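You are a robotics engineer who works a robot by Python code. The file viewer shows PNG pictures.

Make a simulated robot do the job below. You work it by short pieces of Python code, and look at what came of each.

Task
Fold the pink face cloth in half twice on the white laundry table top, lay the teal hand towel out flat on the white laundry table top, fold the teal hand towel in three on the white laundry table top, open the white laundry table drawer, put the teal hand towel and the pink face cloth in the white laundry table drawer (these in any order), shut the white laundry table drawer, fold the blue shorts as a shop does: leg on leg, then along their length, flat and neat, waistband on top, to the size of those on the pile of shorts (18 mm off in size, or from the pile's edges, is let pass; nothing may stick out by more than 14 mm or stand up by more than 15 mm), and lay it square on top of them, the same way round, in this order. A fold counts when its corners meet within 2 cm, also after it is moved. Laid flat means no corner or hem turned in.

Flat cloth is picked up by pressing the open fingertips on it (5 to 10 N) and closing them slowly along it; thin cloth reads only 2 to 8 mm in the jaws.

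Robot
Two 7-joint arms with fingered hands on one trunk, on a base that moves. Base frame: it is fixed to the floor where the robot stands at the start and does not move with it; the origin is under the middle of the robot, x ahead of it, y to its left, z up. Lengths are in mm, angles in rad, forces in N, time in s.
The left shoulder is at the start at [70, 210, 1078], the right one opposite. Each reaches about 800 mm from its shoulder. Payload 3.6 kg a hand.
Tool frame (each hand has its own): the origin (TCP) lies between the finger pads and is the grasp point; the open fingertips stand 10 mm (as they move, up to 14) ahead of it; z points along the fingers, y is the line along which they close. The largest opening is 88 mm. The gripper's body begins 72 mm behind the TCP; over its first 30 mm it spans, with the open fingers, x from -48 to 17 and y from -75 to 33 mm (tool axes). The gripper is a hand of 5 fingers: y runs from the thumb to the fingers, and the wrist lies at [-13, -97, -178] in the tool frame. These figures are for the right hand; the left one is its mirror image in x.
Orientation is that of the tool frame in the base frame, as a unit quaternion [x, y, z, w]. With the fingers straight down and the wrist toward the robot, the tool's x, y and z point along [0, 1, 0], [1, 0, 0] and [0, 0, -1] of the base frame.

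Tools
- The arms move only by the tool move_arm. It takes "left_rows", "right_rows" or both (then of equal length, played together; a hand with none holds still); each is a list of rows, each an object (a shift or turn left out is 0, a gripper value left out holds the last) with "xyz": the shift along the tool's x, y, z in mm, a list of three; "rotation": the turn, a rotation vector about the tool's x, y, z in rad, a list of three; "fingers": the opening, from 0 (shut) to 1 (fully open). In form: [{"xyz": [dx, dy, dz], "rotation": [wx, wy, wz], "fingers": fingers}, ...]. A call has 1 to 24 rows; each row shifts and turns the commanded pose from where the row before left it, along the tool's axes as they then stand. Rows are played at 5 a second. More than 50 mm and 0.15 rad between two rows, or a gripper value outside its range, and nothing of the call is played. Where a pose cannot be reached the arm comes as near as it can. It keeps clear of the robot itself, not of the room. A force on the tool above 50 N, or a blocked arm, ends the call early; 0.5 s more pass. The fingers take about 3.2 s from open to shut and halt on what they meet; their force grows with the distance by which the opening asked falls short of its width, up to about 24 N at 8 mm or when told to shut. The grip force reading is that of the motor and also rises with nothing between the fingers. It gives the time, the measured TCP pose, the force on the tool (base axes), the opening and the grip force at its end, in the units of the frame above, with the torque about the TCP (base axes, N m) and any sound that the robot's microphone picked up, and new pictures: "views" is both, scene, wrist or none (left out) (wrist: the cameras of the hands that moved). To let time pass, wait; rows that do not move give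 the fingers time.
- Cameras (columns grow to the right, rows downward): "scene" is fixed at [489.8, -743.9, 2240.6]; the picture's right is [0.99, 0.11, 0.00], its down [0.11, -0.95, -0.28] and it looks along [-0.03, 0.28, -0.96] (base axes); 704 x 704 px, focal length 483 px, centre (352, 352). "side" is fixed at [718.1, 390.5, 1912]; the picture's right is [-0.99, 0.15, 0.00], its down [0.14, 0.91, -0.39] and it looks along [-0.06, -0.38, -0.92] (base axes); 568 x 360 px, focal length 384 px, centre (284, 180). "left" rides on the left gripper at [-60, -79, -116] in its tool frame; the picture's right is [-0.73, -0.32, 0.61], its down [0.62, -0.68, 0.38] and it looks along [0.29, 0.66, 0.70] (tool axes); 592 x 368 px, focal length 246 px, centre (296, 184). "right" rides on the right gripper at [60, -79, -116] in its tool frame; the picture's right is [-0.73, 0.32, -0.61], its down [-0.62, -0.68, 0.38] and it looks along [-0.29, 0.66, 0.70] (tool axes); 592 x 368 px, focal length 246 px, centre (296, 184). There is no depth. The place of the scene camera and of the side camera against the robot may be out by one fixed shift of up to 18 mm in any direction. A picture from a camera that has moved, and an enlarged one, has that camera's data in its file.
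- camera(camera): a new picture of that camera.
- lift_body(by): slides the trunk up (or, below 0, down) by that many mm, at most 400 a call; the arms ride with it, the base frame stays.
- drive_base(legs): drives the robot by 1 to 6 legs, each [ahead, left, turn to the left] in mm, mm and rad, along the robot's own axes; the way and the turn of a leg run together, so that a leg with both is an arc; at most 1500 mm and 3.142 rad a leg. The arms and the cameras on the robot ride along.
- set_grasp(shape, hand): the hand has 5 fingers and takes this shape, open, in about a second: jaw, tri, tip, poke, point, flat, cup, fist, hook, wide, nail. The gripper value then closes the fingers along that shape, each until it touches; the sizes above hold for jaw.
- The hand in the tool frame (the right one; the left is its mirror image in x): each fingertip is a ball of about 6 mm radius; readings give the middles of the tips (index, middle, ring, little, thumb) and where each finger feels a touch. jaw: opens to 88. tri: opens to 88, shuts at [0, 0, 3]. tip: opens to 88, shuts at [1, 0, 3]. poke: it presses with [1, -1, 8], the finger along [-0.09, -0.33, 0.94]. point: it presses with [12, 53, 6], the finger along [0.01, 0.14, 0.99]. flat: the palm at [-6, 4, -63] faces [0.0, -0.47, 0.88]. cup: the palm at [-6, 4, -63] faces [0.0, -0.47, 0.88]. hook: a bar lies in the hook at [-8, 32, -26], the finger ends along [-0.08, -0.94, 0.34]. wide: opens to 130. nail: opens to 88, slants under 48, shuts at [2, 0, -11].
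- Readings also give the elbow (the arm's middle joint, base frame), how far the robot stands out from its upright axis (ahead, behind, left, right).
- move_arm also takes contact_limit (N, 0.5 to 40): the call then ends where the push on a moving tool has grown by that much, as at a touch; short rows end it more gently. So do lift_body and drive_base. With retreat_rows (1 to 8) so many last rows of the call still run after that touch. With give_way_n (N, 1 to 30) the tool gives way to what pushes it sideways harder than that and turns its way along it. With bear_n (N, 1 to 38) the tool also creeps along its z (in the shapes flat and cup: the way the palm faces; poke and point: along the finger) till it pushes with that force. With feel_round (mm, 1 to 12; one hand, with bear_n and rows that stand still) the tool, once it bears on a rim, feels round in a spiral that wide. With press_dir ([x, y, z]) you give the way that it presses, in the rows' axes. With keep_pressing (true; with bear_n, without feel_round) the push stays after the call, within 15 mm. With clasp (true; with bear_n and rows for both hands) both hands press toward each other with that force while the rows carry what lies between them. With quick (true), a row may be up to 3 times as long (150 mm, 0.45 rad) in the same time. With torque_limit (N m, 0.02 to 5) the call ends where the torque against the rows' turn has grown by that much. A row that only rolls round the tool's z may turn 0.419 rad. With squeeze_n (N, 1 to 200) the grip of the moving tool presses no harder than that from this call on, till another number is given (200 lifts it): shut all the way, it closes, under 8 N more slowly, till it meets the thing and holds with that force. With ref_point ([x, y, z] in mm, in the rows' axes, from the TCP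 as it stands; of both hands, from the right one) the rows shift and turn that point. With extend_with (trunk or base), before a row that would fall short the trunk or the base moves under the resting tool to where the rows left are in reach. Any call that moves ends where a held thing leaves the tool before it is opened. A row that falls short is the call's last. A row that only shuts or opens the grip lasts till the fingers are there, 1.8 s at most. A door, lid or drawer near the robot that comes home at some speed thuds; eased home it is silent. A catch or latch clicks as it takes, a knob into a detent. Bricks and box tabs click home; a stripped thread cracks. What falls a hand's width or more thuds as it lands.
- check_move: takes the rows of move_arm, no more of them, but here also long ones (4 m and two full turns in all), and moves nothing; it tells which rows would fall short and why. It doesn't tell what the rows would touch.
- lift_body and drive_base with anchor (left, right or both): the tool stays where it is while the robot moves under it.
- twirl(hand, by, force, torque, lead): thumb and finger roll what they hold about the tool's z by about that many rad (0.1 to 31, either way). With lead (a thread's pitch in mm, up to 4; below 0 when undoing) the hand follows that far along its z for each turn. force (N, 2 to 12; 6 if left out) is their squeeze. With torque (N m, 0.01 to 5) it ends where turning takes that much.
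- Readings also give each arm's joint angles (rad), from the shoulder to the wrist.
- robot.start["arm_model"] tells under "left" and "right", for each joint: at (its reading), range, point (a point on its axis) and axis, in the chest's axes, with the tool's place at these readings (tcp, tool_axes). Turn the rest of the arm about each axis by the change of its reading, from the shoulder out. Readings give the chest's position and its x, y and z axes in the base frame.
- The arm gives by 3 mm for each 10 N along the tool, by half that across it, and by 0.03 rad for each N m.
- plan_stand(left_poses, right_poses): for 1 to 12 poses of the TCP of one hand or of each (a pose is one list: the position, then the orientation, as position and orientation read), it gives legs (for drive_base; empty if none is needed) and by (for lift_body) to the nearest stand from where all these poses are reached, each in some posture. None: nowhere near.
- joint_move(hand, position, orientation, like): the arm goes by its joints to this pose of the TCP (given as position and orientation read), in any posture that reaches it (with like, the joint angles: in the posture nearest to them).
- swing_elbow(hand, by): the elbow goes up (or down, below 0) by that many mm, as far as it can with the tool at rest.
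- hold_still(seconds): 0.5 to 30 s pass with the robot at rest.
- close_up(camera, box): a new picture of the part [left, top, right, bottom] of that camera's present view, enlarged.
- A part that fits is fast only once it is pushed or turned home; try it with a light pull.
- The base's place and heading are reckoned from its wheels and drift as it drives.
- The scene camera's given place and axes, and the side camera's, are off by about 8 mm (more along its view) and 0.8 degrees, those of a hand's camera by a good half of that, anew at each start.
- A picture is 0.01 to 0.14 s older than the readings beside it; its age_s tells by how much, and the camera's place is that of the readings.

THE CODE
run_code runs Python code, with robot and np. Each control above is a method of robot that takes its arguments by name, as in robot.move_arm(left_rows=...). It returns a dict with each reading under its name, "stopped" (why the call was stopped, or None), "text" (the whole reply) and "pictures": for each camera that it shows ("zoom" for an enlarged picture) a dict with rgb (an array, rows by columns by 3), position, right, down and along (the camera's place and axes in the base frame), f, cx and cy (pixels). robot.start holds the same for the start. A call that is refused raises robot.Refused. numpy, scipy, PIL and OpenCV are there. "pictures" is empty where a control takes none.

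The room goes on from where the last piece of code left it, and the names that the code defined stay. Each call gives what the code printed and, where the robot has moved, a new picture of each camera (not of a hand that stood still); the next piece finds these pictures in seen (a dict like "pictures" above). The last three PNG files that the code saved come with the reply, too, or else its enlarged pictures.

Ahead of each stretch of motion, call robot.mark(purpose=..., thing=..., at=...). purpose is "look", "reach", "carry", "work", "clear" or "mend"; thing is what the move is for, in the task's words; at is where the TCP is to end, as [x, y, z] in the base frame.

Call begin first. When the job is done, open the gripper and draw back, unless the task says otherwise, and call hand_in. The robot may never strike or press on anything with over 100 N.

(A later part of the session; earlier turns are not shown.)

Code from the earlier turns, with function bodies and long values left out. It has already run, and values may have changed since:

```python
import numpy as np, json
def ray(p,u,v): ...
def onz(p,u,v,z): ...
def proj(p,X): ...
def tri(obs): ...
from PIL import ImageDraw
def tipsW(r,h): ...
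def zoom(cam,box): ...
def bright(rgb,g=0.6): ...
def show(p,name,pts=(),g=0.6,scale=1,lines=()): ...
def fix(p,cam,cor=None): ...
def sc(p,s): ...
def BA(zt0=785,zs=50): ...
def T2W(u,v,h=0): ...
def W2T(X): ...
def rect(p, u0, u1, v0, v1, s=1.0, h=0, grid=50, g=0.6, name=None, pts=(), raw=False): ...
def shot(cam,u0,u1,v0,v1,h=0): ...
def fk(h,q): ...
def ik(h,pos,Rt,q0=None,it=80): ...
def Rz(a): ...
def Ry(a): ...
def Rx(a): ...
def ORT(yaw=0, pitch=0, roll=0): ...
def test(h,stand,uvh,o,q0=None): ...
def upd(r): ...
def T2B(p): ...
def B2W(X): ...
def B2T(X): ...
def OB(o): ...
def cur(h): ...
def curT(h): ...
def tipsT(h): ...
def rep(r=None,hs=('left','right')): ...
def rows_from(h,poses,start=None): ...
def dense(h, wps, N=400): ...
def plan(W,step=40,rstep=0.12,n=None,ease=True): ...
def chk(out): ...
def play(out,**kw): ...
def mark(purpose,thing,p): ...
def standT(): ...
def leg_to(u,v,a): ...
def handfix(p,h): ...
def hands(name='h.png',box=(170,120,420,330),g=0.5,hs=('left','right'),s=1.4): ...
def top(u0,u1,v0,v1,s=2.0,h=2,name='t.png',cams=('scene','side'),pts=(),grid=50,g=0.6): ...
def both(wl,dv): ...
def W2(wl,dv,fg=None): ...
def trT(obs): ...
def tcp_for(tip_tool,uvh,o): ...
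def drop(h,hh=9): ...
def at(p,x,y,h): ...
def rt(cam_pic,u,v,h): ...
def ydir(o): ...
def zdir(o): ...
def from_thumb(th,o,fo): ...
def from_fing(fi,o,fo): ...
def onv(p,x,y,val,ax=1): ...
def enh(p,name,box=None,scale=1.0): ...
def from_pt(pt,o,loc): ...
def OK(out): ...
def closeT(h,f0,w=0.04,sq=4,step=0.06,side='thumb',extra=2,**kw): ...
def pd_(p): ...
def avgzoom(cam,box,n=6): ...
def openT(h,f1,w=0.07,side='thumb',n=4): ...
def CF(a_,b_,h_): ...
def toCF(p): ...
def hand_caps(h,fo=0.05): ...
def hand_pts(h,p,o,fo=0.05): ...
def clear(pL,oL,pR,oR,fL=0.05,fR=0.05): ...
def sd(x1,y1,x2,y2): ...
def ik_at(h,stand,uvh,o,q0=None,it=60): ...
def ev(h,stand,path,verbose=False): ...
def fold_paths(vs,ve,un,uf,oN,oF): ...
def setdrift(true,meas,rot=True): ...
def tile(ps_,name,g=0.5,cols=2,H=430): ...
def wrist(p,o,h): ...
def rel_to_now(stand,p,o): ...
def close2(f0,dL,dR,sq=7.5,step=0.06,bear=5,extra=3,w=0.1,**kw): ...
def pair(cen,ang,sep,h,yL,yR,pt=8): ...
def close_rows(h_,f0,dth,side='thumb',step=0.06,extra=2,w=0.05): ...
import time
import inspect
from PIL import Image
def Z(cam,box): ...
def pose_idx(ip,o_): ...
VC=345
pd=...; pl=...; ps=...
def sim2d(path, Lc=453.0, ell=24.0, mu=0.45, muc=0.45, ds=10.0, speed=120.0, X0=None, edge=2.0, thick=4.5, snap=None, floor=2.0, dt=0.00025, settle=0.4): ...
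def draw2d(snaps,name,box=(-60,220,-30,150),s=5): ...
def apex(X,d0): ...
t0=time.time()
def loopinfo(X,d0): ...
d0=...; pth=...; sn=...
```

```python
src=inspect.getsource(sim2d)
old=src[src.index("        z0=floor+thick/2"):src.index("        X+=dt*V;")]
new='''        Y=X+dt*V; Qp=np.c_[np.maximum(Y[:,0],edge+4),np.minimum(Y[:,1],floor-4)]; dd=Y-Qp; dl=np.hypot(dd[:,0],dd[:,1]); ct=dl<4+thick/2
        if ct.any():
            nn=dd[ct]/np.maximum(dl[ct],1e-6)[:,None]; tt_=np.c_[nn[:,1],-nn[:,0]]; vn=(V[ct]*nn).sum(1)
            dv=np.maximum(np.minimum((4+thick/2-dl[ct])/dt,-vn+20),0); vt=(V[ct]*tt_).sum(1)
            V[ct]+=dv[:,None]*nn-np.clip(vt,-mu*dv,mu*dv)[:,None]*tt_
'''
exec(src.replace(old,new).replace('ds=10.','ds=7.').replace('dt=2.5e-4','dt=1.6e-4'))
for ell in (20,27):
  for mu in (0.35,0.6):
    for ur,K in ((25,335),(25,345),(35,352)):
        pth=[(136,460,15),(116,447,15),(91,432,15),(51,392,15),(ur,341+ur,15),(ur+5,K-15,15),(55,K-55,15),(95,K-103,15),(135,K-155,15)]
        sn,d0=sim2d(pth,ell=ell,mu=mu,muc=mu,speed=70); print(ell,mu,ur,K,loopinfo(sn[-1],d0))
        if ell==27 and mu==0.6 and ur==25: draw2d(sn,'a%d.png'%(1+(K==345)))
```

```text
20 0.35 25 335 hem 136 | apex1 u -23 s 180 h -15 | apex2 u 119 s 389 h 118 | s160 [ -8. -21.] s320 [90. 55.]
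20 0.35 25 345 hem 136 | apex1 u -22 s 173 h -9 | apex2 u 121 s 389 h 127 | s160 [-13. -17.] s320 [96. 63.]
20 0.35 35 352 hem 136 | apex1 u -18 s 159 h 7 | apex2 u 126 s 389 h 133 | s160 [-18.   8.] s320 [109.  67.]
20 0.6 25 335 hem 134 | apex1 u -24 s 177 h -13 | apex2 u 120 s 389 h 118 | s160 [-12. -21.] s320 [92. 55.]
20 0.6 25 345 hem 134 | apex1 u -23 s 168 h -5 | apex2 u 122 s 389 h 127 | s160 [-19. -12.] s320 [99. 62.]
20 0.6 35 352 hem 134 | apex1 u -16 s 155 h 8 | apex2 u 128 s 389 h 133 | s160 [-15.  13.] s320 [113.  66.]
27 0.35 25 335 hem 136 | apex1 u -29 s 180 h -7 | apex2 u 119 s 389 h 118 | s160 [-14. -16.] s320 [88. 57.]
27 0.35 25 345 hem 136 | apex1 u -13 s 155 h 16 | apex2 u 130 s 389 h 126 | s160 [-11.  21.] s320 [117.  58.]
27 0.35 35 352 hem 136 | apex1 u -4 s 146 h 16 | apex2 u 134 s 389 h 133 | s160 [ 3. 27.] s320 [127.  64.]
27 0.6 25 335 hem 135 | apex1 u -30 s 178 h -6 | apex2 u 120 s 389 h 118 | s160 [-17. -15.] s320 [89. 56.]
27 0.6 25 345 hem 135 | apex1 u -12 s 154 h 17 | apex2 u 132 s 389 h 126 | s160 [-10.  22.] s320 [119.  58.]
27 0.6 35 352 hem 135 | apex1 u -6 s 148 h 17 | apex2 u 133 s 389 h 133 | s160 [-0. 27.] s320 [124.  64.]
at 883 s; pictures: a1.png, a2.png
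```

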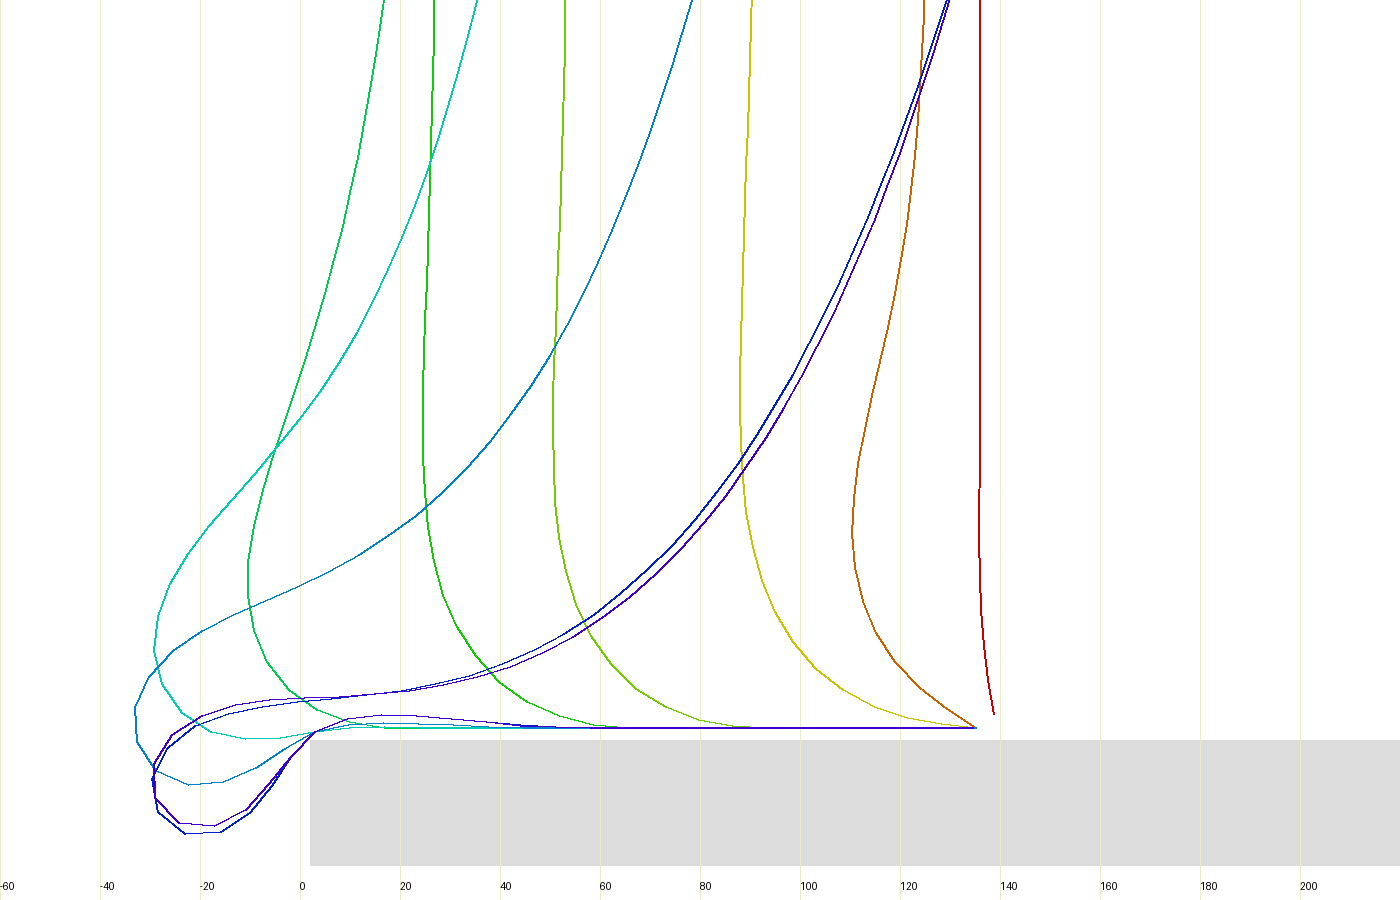

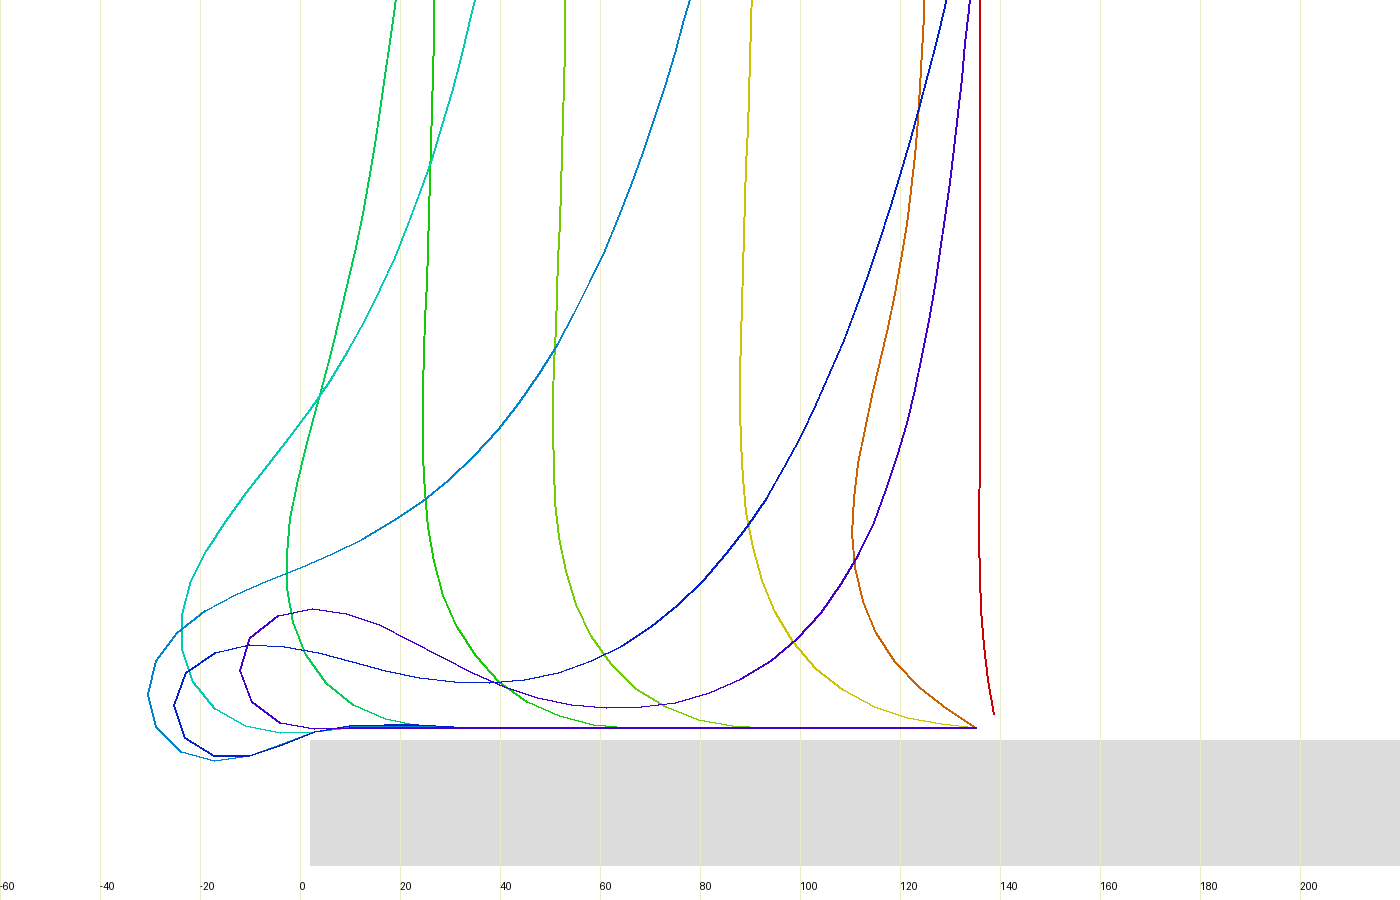

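```python
def two(wps,sep=246,dh=11.5,vc=None):
    vc=VC if vc is None else vc
    return {'left':[((w[0],vc+sep/2,w[1]),(0,w[2],-57),None) for w in wps],'right':[((w[0],vc-sep/2,w[1]+dh),(0,w[2],25),None) for w in wps]}
out=plan(two([(146,459,18),(123,447,16),(98,432,15),(58,392,15)]),step=14)
if OK(out):
    mark('work','teal hand towel',(58,VC+123,392))
    r=play(out); rep(r)
    top(-40,220,170,540,s=2.4,h=5,name='a1.png',grid=20)
    pl=Z('left',(150,150,592,368)); pr=Z('right',(0,150,442,368)); tile([pl,pr],'a3.png',H=500)
```

```text
13 rows: every row is in reach
left fingertips at the last pose, as now bent (base frame): [[546.0, 140.0, 1176.0], [547.0, 148.0, 1165.0], [541.0, 156.0, 1154.0], [537.0, 171.0, 1149.0], [534.0, 138.0, 1170.0]]
right fingertips at the last pose, as now bent (base frame): [[637.0, -78.0, 1183.0], [642.0, -91.0, 1177.0], [645.0, -104.0, 1174.0], [651.0, -119.0, 1178.0], [627.0, -88.0, 1177.0]]
left T [ 57.5 468.3 392.4] o [ -0.2  15.2 -56.9] F [1.1, 0.5, 1.6] w 3.6 g 5.7 q [ 1.38  0.93 -0.79  1.78  1.53 -0.9   1.04]
right T [ 57.6 221.8 404. ] o [ 0.  14.9 24.8] F [0.5, 1.0, -0.6] w 0.0 g 5.8 q [ 2.55  0.71 -2.13  1.72  1.76 -0.75  1.12]
t 886.3 chest z 1075.5
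at 887 s; pictures: scene, right, left, side, a1.png, a3.png
```

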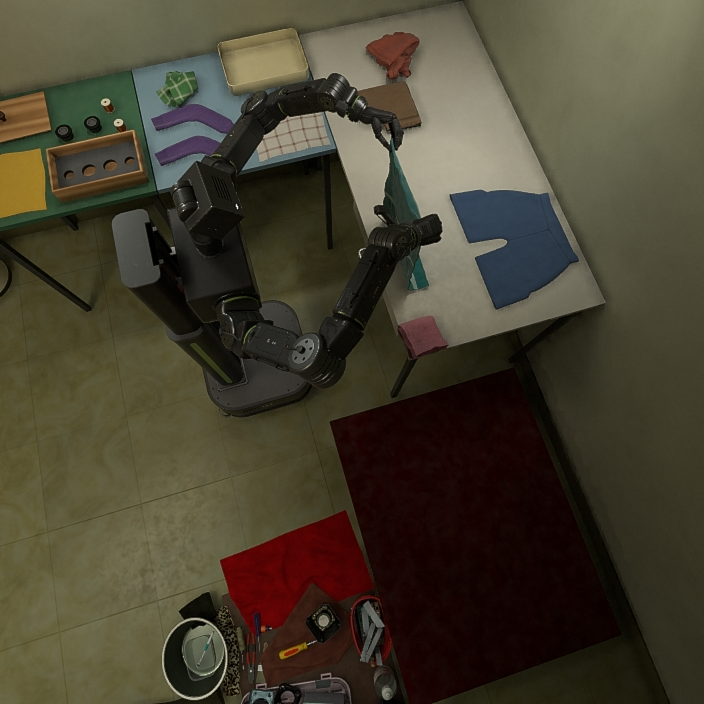

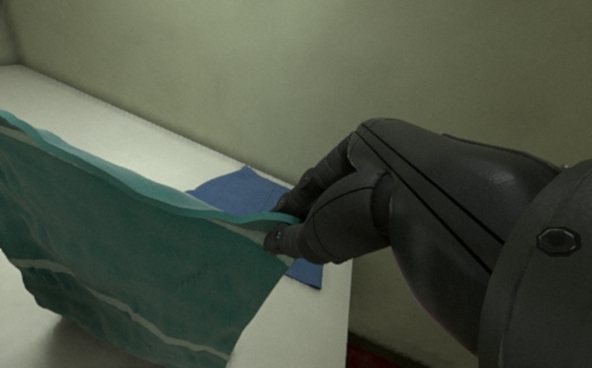

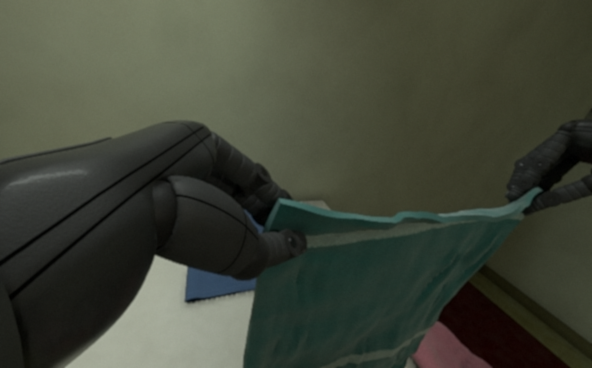

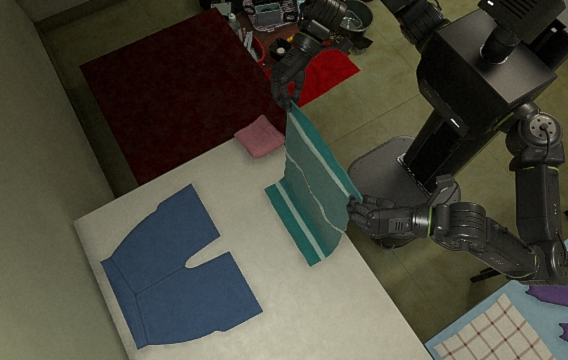

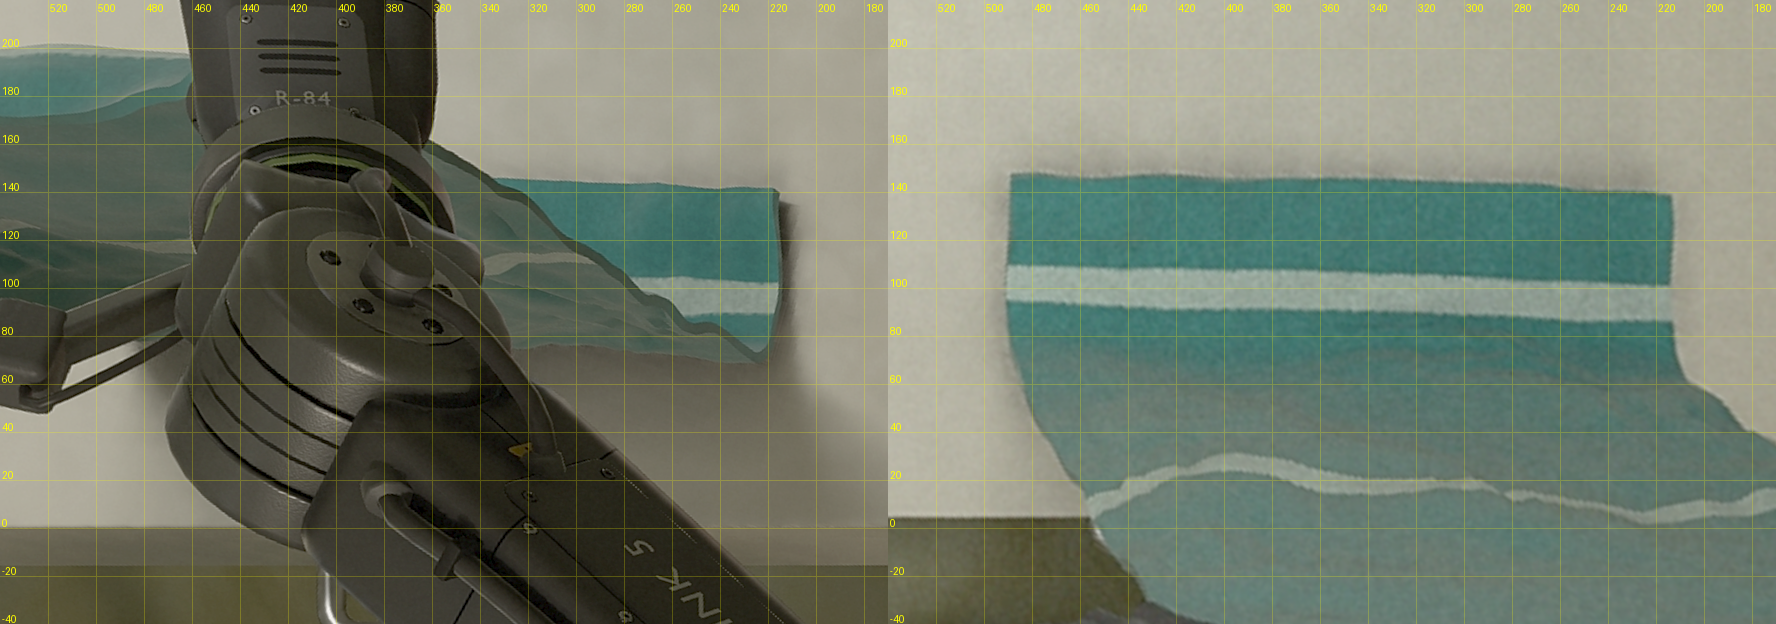

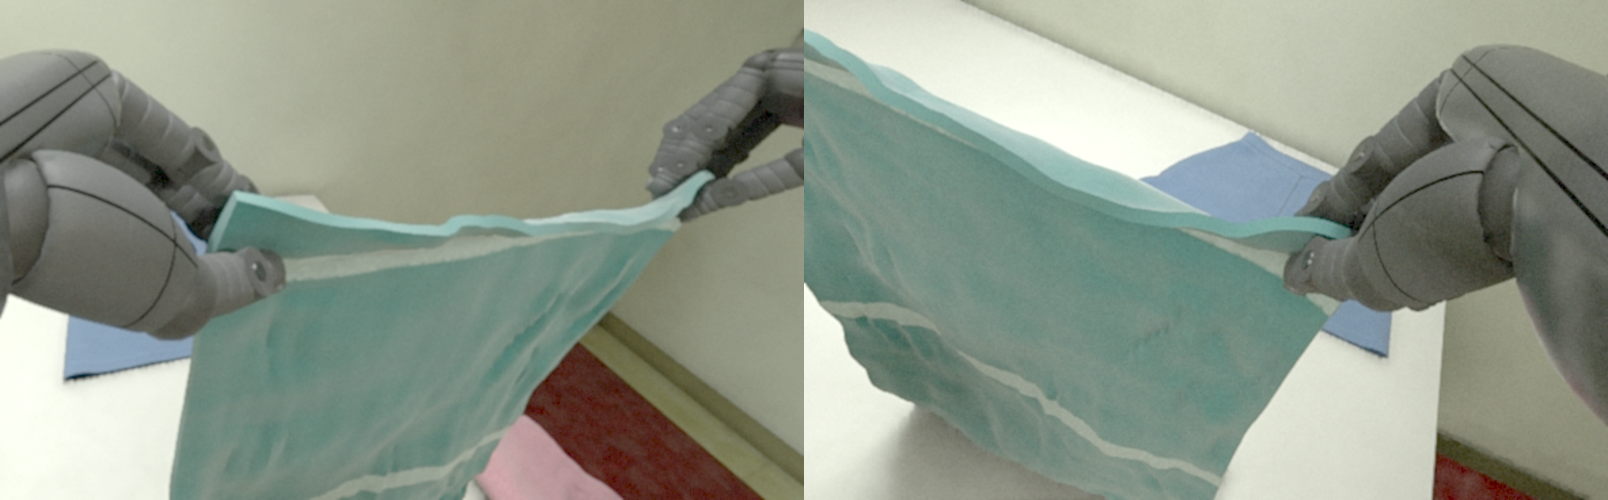

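```python
VC=351
W_=two([(18,378,15)]); W_['left']=[((10,VC+123,379),(0,15,-57),None)]
out=plan(W_,step=14)
if OK(out):
    r=play(out); rep(r)
    top(-40,200,170,540,s=2.4,h=5,name='a1.png',grid=20)
```

```text
6 rows: every row is in reach
left fingertips at the last pose, as now bent (base frame): [[501.0, 126.0, 1163.0], [501.0, 135.0, 1151.0], [495.0, 143.0, 1141.0], [491.0, 158.0, 1136.0], [488.0, 125.0, 1157.0]]
right fingertips at the last pose, as now bent (base frame): [[598.0, -88.0, 1169.0], [603.0, -100.0, 1162.0], [606.0, -113.0, 1159.0], [612.0, -128.0, 1164.0], [588.0, -98.0, 1163.0]]
left T [ 10.7 473.8 378.9] o [ -0.1  14.6 -56.9] F [1.2, 0.1, 0.2] w 3.6 g 5.6 q [ 1.32  1.07 -0.75  1.98  1.53 -0.88  1.15]
right T [ 18.4 227.9 389. ] o [ 0.  14.9 24.8] F [0.4, 1.5, -0.7] w 0.0 g 6.0 q [ 2.58  0.79 -2.09  1.91  1.64 -0.8   1.29]
t 888.7 chest z 1074.7
at 889 s; pictures: scene, right, left, side, a1.png
```

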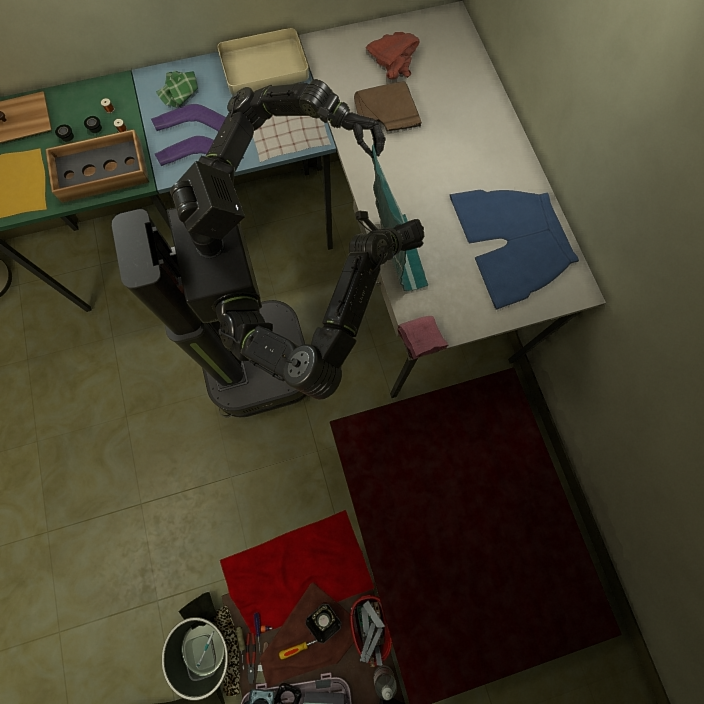

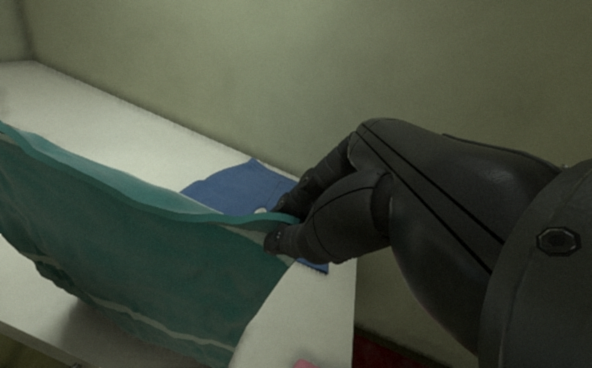

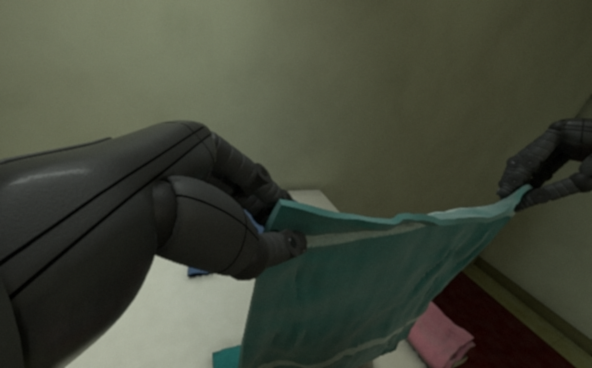

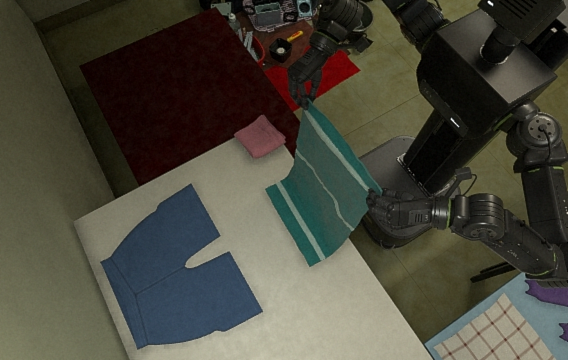

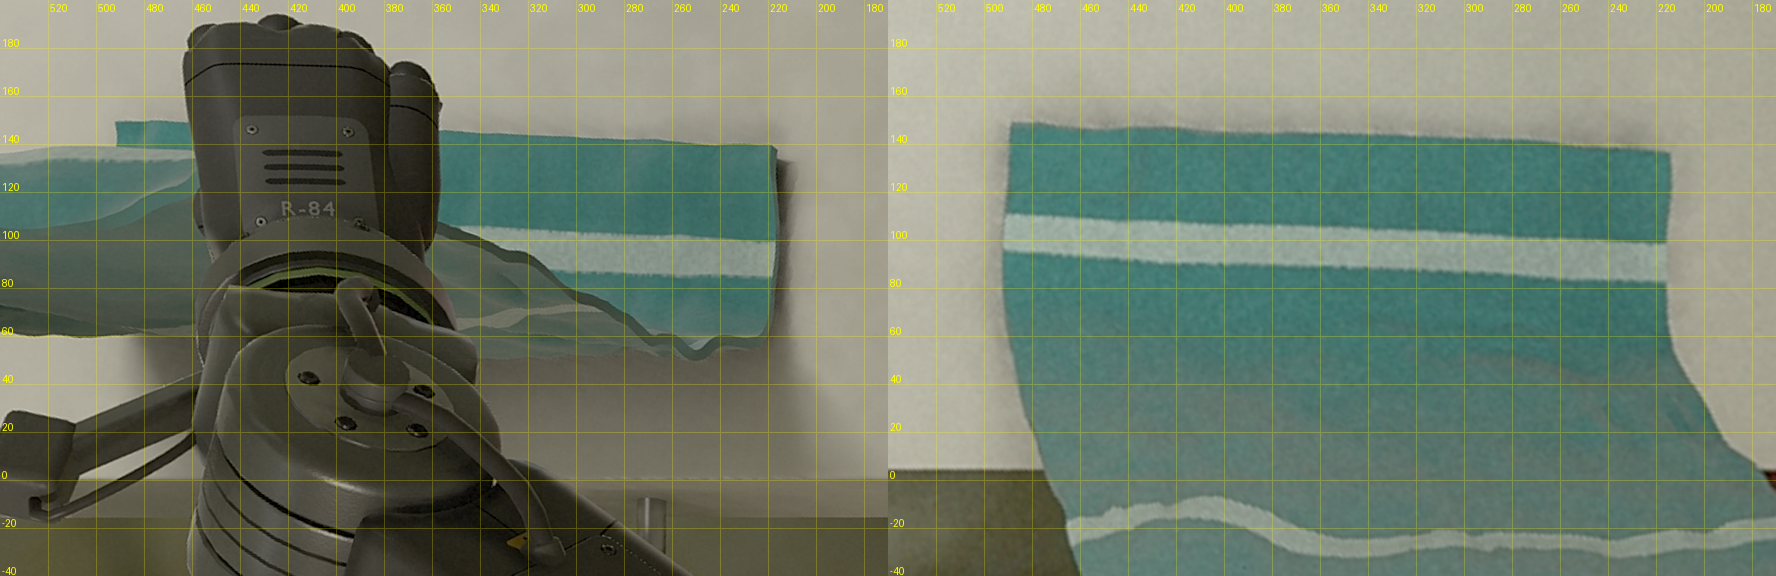

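```python
out=plan(two([(5,379,15)],vc=338),step=8)
if OK(out):
    r=play(out); rep(r)
    top(-40,200,170,540,s=2.4,h=5,name='a1.png',grid=20)
```

```text
4 rows: every row is in reach
left fingertips at the last pose, as now bent (base frame): [[500.0, 112.0, 1163.0], [501.0, 121.0, 1152.0], [495.0, 129.0, 1142.0], [491.0, 144.0, 1136.0], [488.0, 111.0, 1157.0]]
right fingertips at the last pose, as now bent (base frame): [[590.0, -105.0, 1171.0], [595.0, -117.0, 1164.0], [598.0, -130.0, 1160.0], [604.0, -145.0, 1165.0], [581.0, -115.0, 1165.0]]
left T [  4.4 461.2 379.9] o [  0.1  14.9 -57.5] F [1.8, 0.8, 0.5] w 3.6 g 6.2 q [ 1.32  1.05 -0.76  2.02  1.48 -0.87  1.22]
right T [  4.6 215.5 390.9] o [ 0.  14.9 24.8] F [-0.3, 0.8, -1.3] w 0.0 g 6.2 q [ 2.6   0.85 -2.09  1.95  1.64 -0.83  1.27]
t 890.8 chest z 1074.7
at 891 s; pictures: scene, right, left, side, a1.png
```

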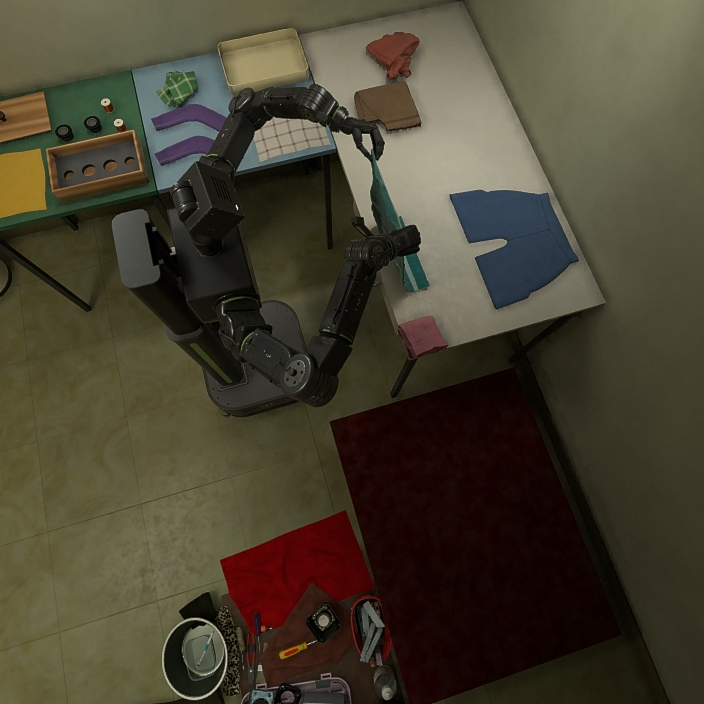

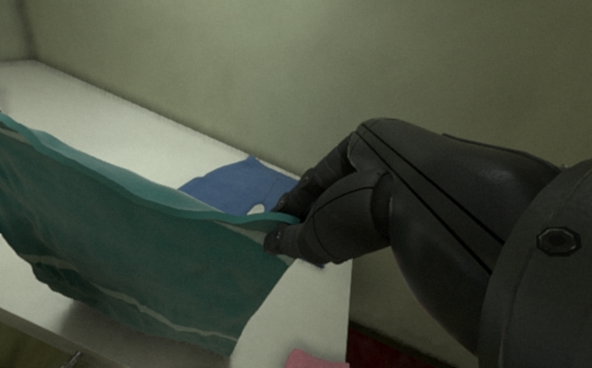

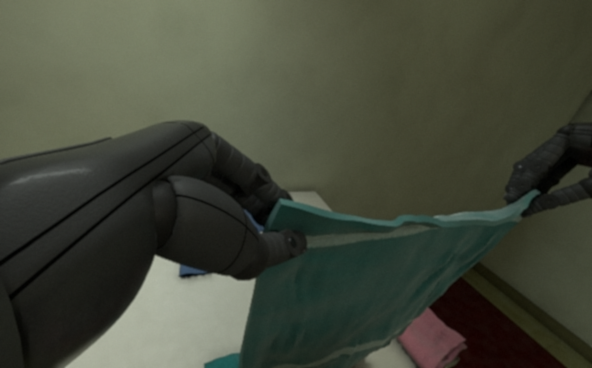

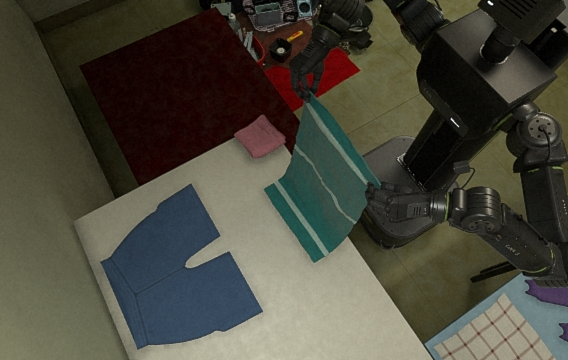

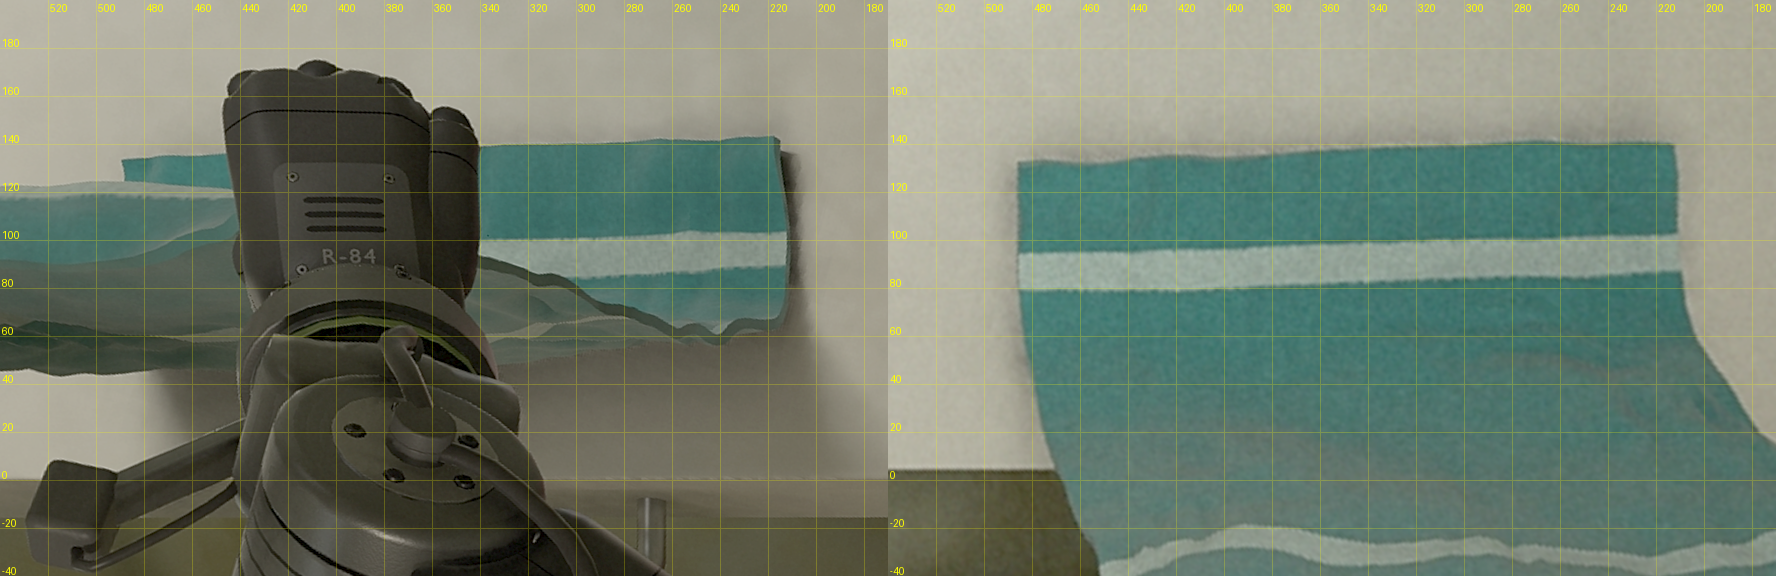

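```python
def two2(wps,sep=246,dh=11.5):
    return {'left':[((w[0],w[3]+sep/2,w[1]),(0,w[2],-57),None) for w in wps],'right':[((w[0],w[3]-sep/2,w[1]+dh),(0,w[2],25),None) for w in wps]}
out=plan(two2([(24,355,15,343),(38,331,14,344),(62,291,12,345),(99,242,10,346),(120,213,10,347)]),step=14)
if OK(out):
    mark('work','teal hand towel',(120,470,213))
    r=play(out); rep(r)
    top(-60,180,170,540,s=2.4,h=5,name='a1.png',grid=20)
    pl=Z('left',(150,150,592,368)); pr=Z('right',(0,150,442,368)); tile([pl,pr],'a3.png',H=500)
    ps=avgzoom('scene',(365,255,440,305),2); show(ps,'a2.png',scale=1.4)
```

```text
19 rows: every row is in reach
left fingertips at the last pose, as now bent (base frame): [[604.0, 166.0, 996.0], [604.0, 175.0, 984.0], [597.0, 182.0, 974.0], [592.0, 197.0, 969.0], [591.0, 164.0, 991.0]]
right fingertips at the last pose, as now bent (base frame): [[693.0, -51.0, 1004.0], [697.0, -64.0, 997.0], [700.0, -77.0, 994.0], [707.0, -92.0, 999.0], [683.0, -61.0, 999.0]]
left T [120.4 470.7 212.5] o [  0.   10.1 -56.6] F [1.4, 1.2, 1.4] w 3.6 g 5.7 q [ 1.09  0.87 -0.91  1.6   1.56 -0.64  0.75]
right T [120.4 225.2 225. ] o [ 0.1 10.1 25.4] F [-0.2, 0.8, 0.0] w 0.0 g 6.1 q [ 2.12  0.69 -2.13  1.67  1.38 -0.55  1.31]
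t 895.9 chest z 1074.1
at 897 s; pictures: scene, right, left, side, a1.png, a3.png, a2.png
```

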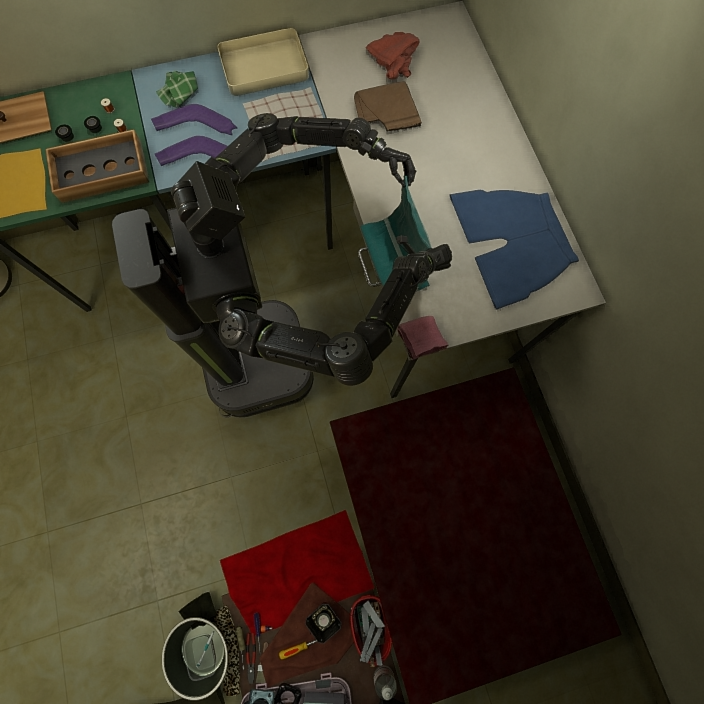

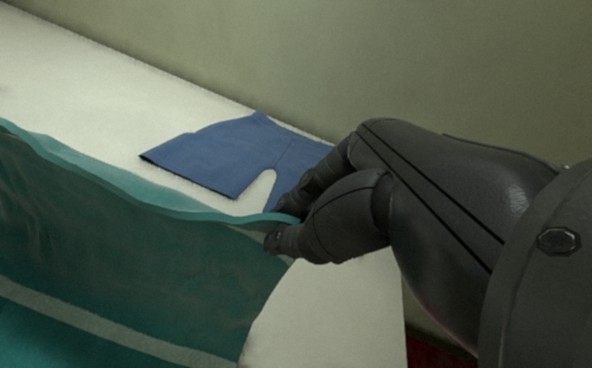

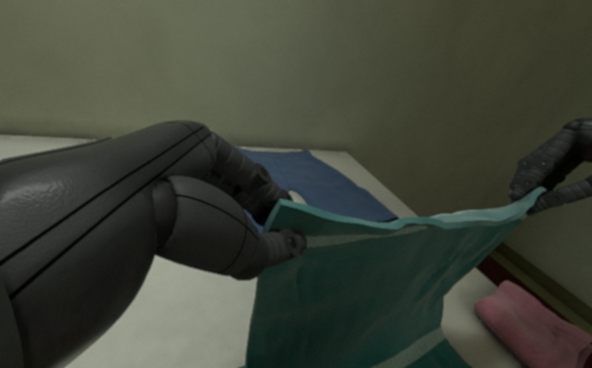

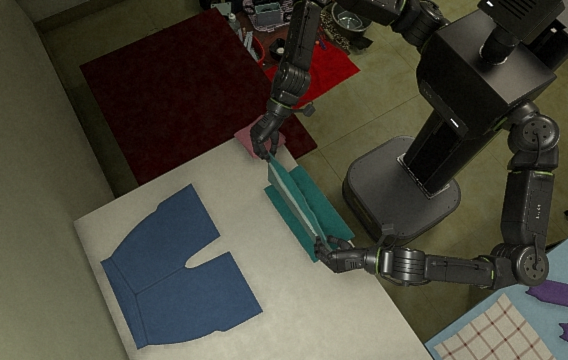

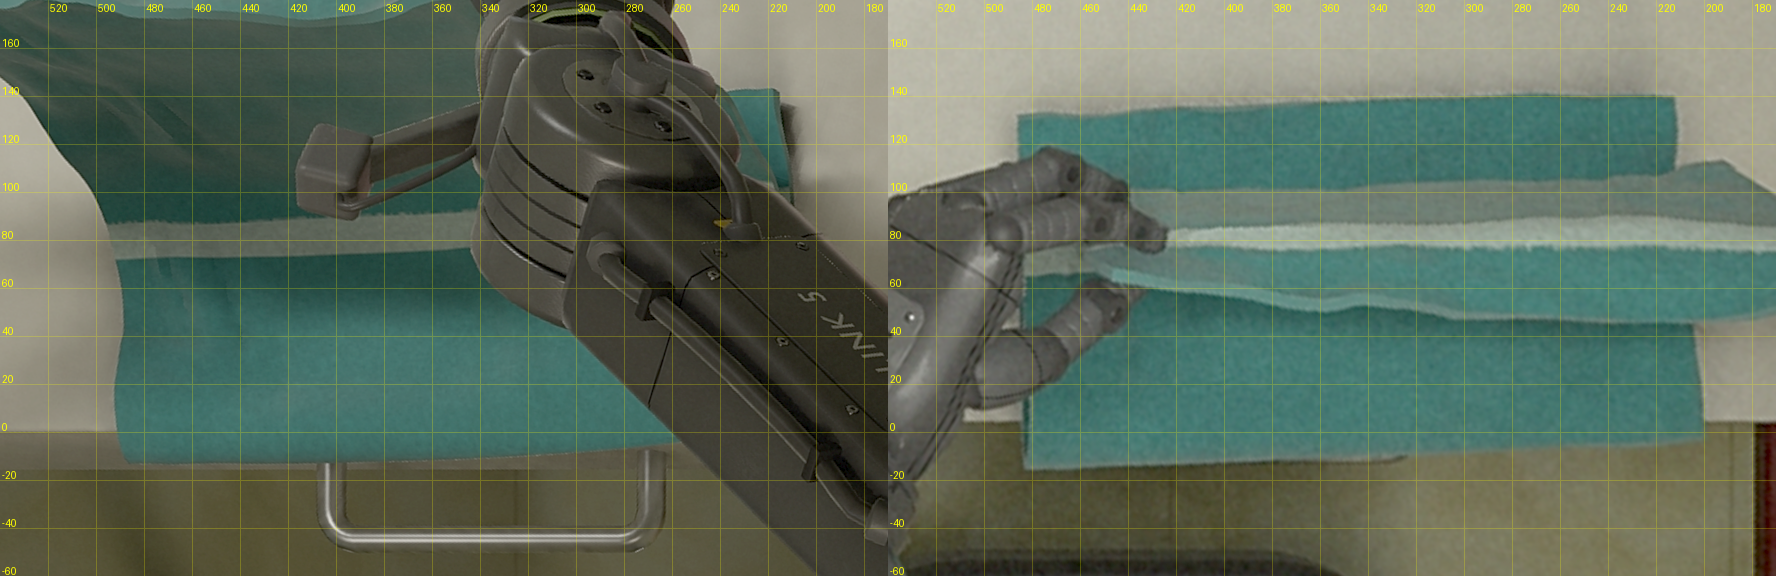

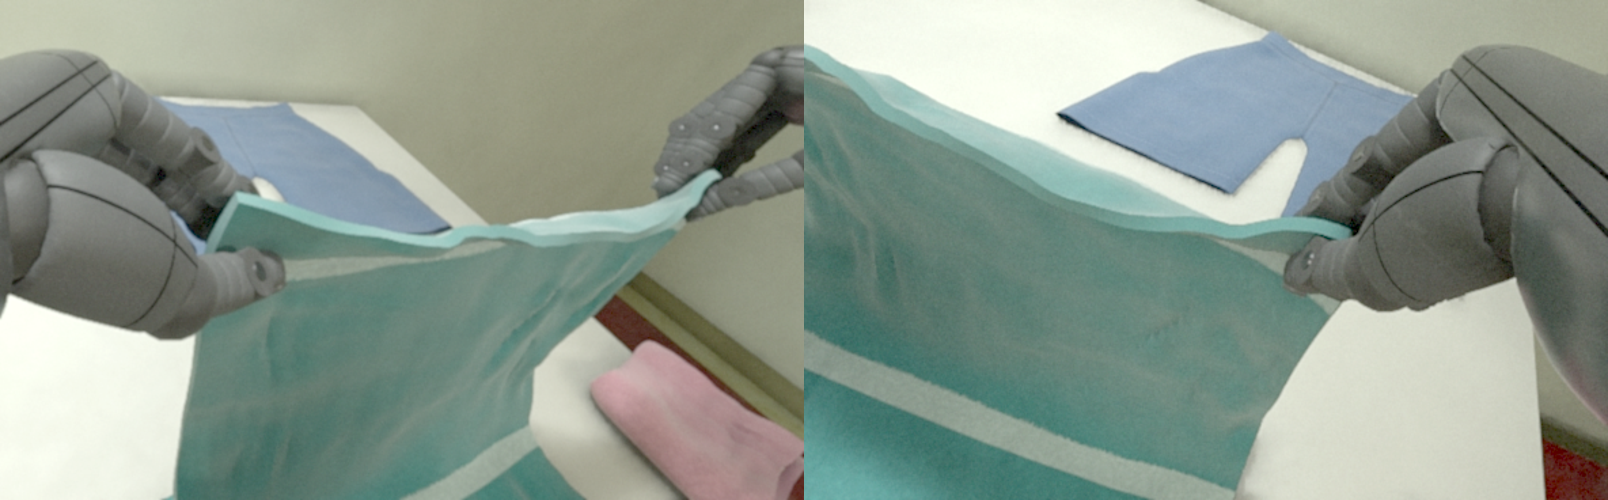

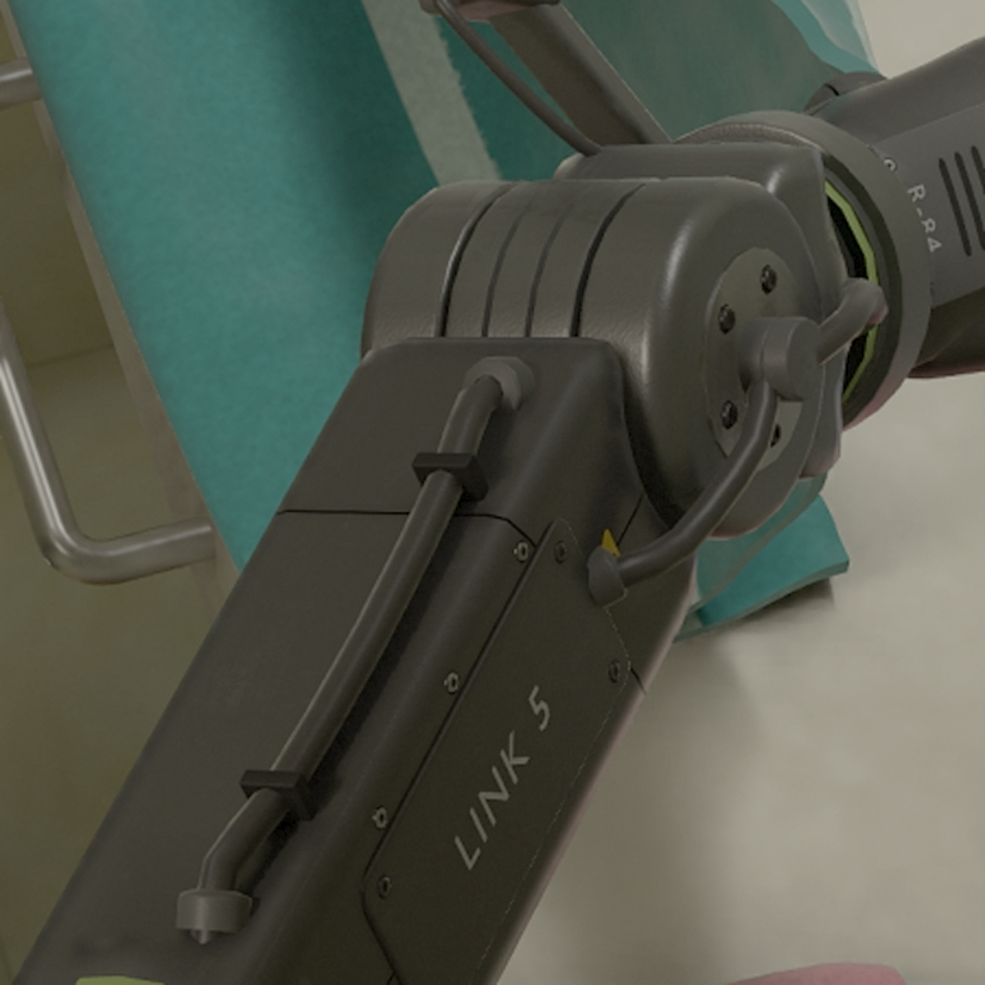

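```python
p1_=[(139,459,15),(119,447,15),(94,432,15),(54,392,15),(24,360,15),(38,331,14),(62,291,12),(99,242,10),(120,213,10)]
ST={}
for ell in (24,27,30):
    sn,d0=sim2d(p1_,ell=ell,mu=0.5,muc=0.5,speed=70,settle=0.8); ST[ell]=sn[-1]
    s_=np.arange(len(sn[-1]))*d0
    print(ell,loopinfo(sn[-1],d0),'stripe',[np.interp(247,s_,sn[-1][:,j]).round() for j in (0,1)],'loop top',sn[-1][15:30,1].max().round())
res=[]
for pk in ([(120,213,10),(128,190,10),(118,160,15),(85,115,30),(45,72,48),(10,48,60)],
           [(120,213,10),(140,185,10),(130,150,15),(90,105,30),(45,68,48),(10,48,60)],
           [(120,213,10),(120,190,10),(105,160,15),(70,115,30),(35,72,48),(10,48,60)]):
    sn,d0=sim2d(pk,ell=27,mu=0.5,muc=0.5,speed=60,X0=ST[27],settle=0.6); print(loopinfo(sn[-1],d0)); res.append(sn)
draw2d(res[0],'a1.png'); draw2d(res[1],'a2.png'); draw2d(res[2],'a3.png')
```

```text
24 hem 138 | apex1 u -20 s 165 h 6 | apex2 u 111 s 389 h 149 | s160 [-19.   1.] s320 [94. 83.] stripe [np.float64(54.0), np.float64(23.0)] loop top 18.0
27 hem 139 | apex1 u -22 s 168 h 10 | apex2 u 112 s 389 h 149 | s160 [-19.   3.] s320 [94. 83.] stripe [np.float64(49.0), np.float64(28.0)] loop top 25.0
30 hem 139 | apex1 u -23 s 169 h 15 | apex2 u 113 s 389 h 149 | s160 [-20.   7.] s320 [95. 83.] stripe [np.float64(46.0), np.float64(32.0)] loop top 31.0
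hem 139 | apex1 u -34 s 196 h -18 | apex2 u 102 s 350 h 21 | s160 [ -9. -17.] s320 [79.  8.]
hem 139 | apex1 u -15 s 160 h 16 | apex2 u 125 s 315 h 20 | s160 [-15.  16.] s320 [124.  25.]
hem 137 | apex1 u -5 s 164 h -25 | apex2 u -9 s 389 h -11 | s160 [ -5. -21.] s320 [-32. -76.]
at 897 s; pictures: a1.png, a2.png, a3.png
```

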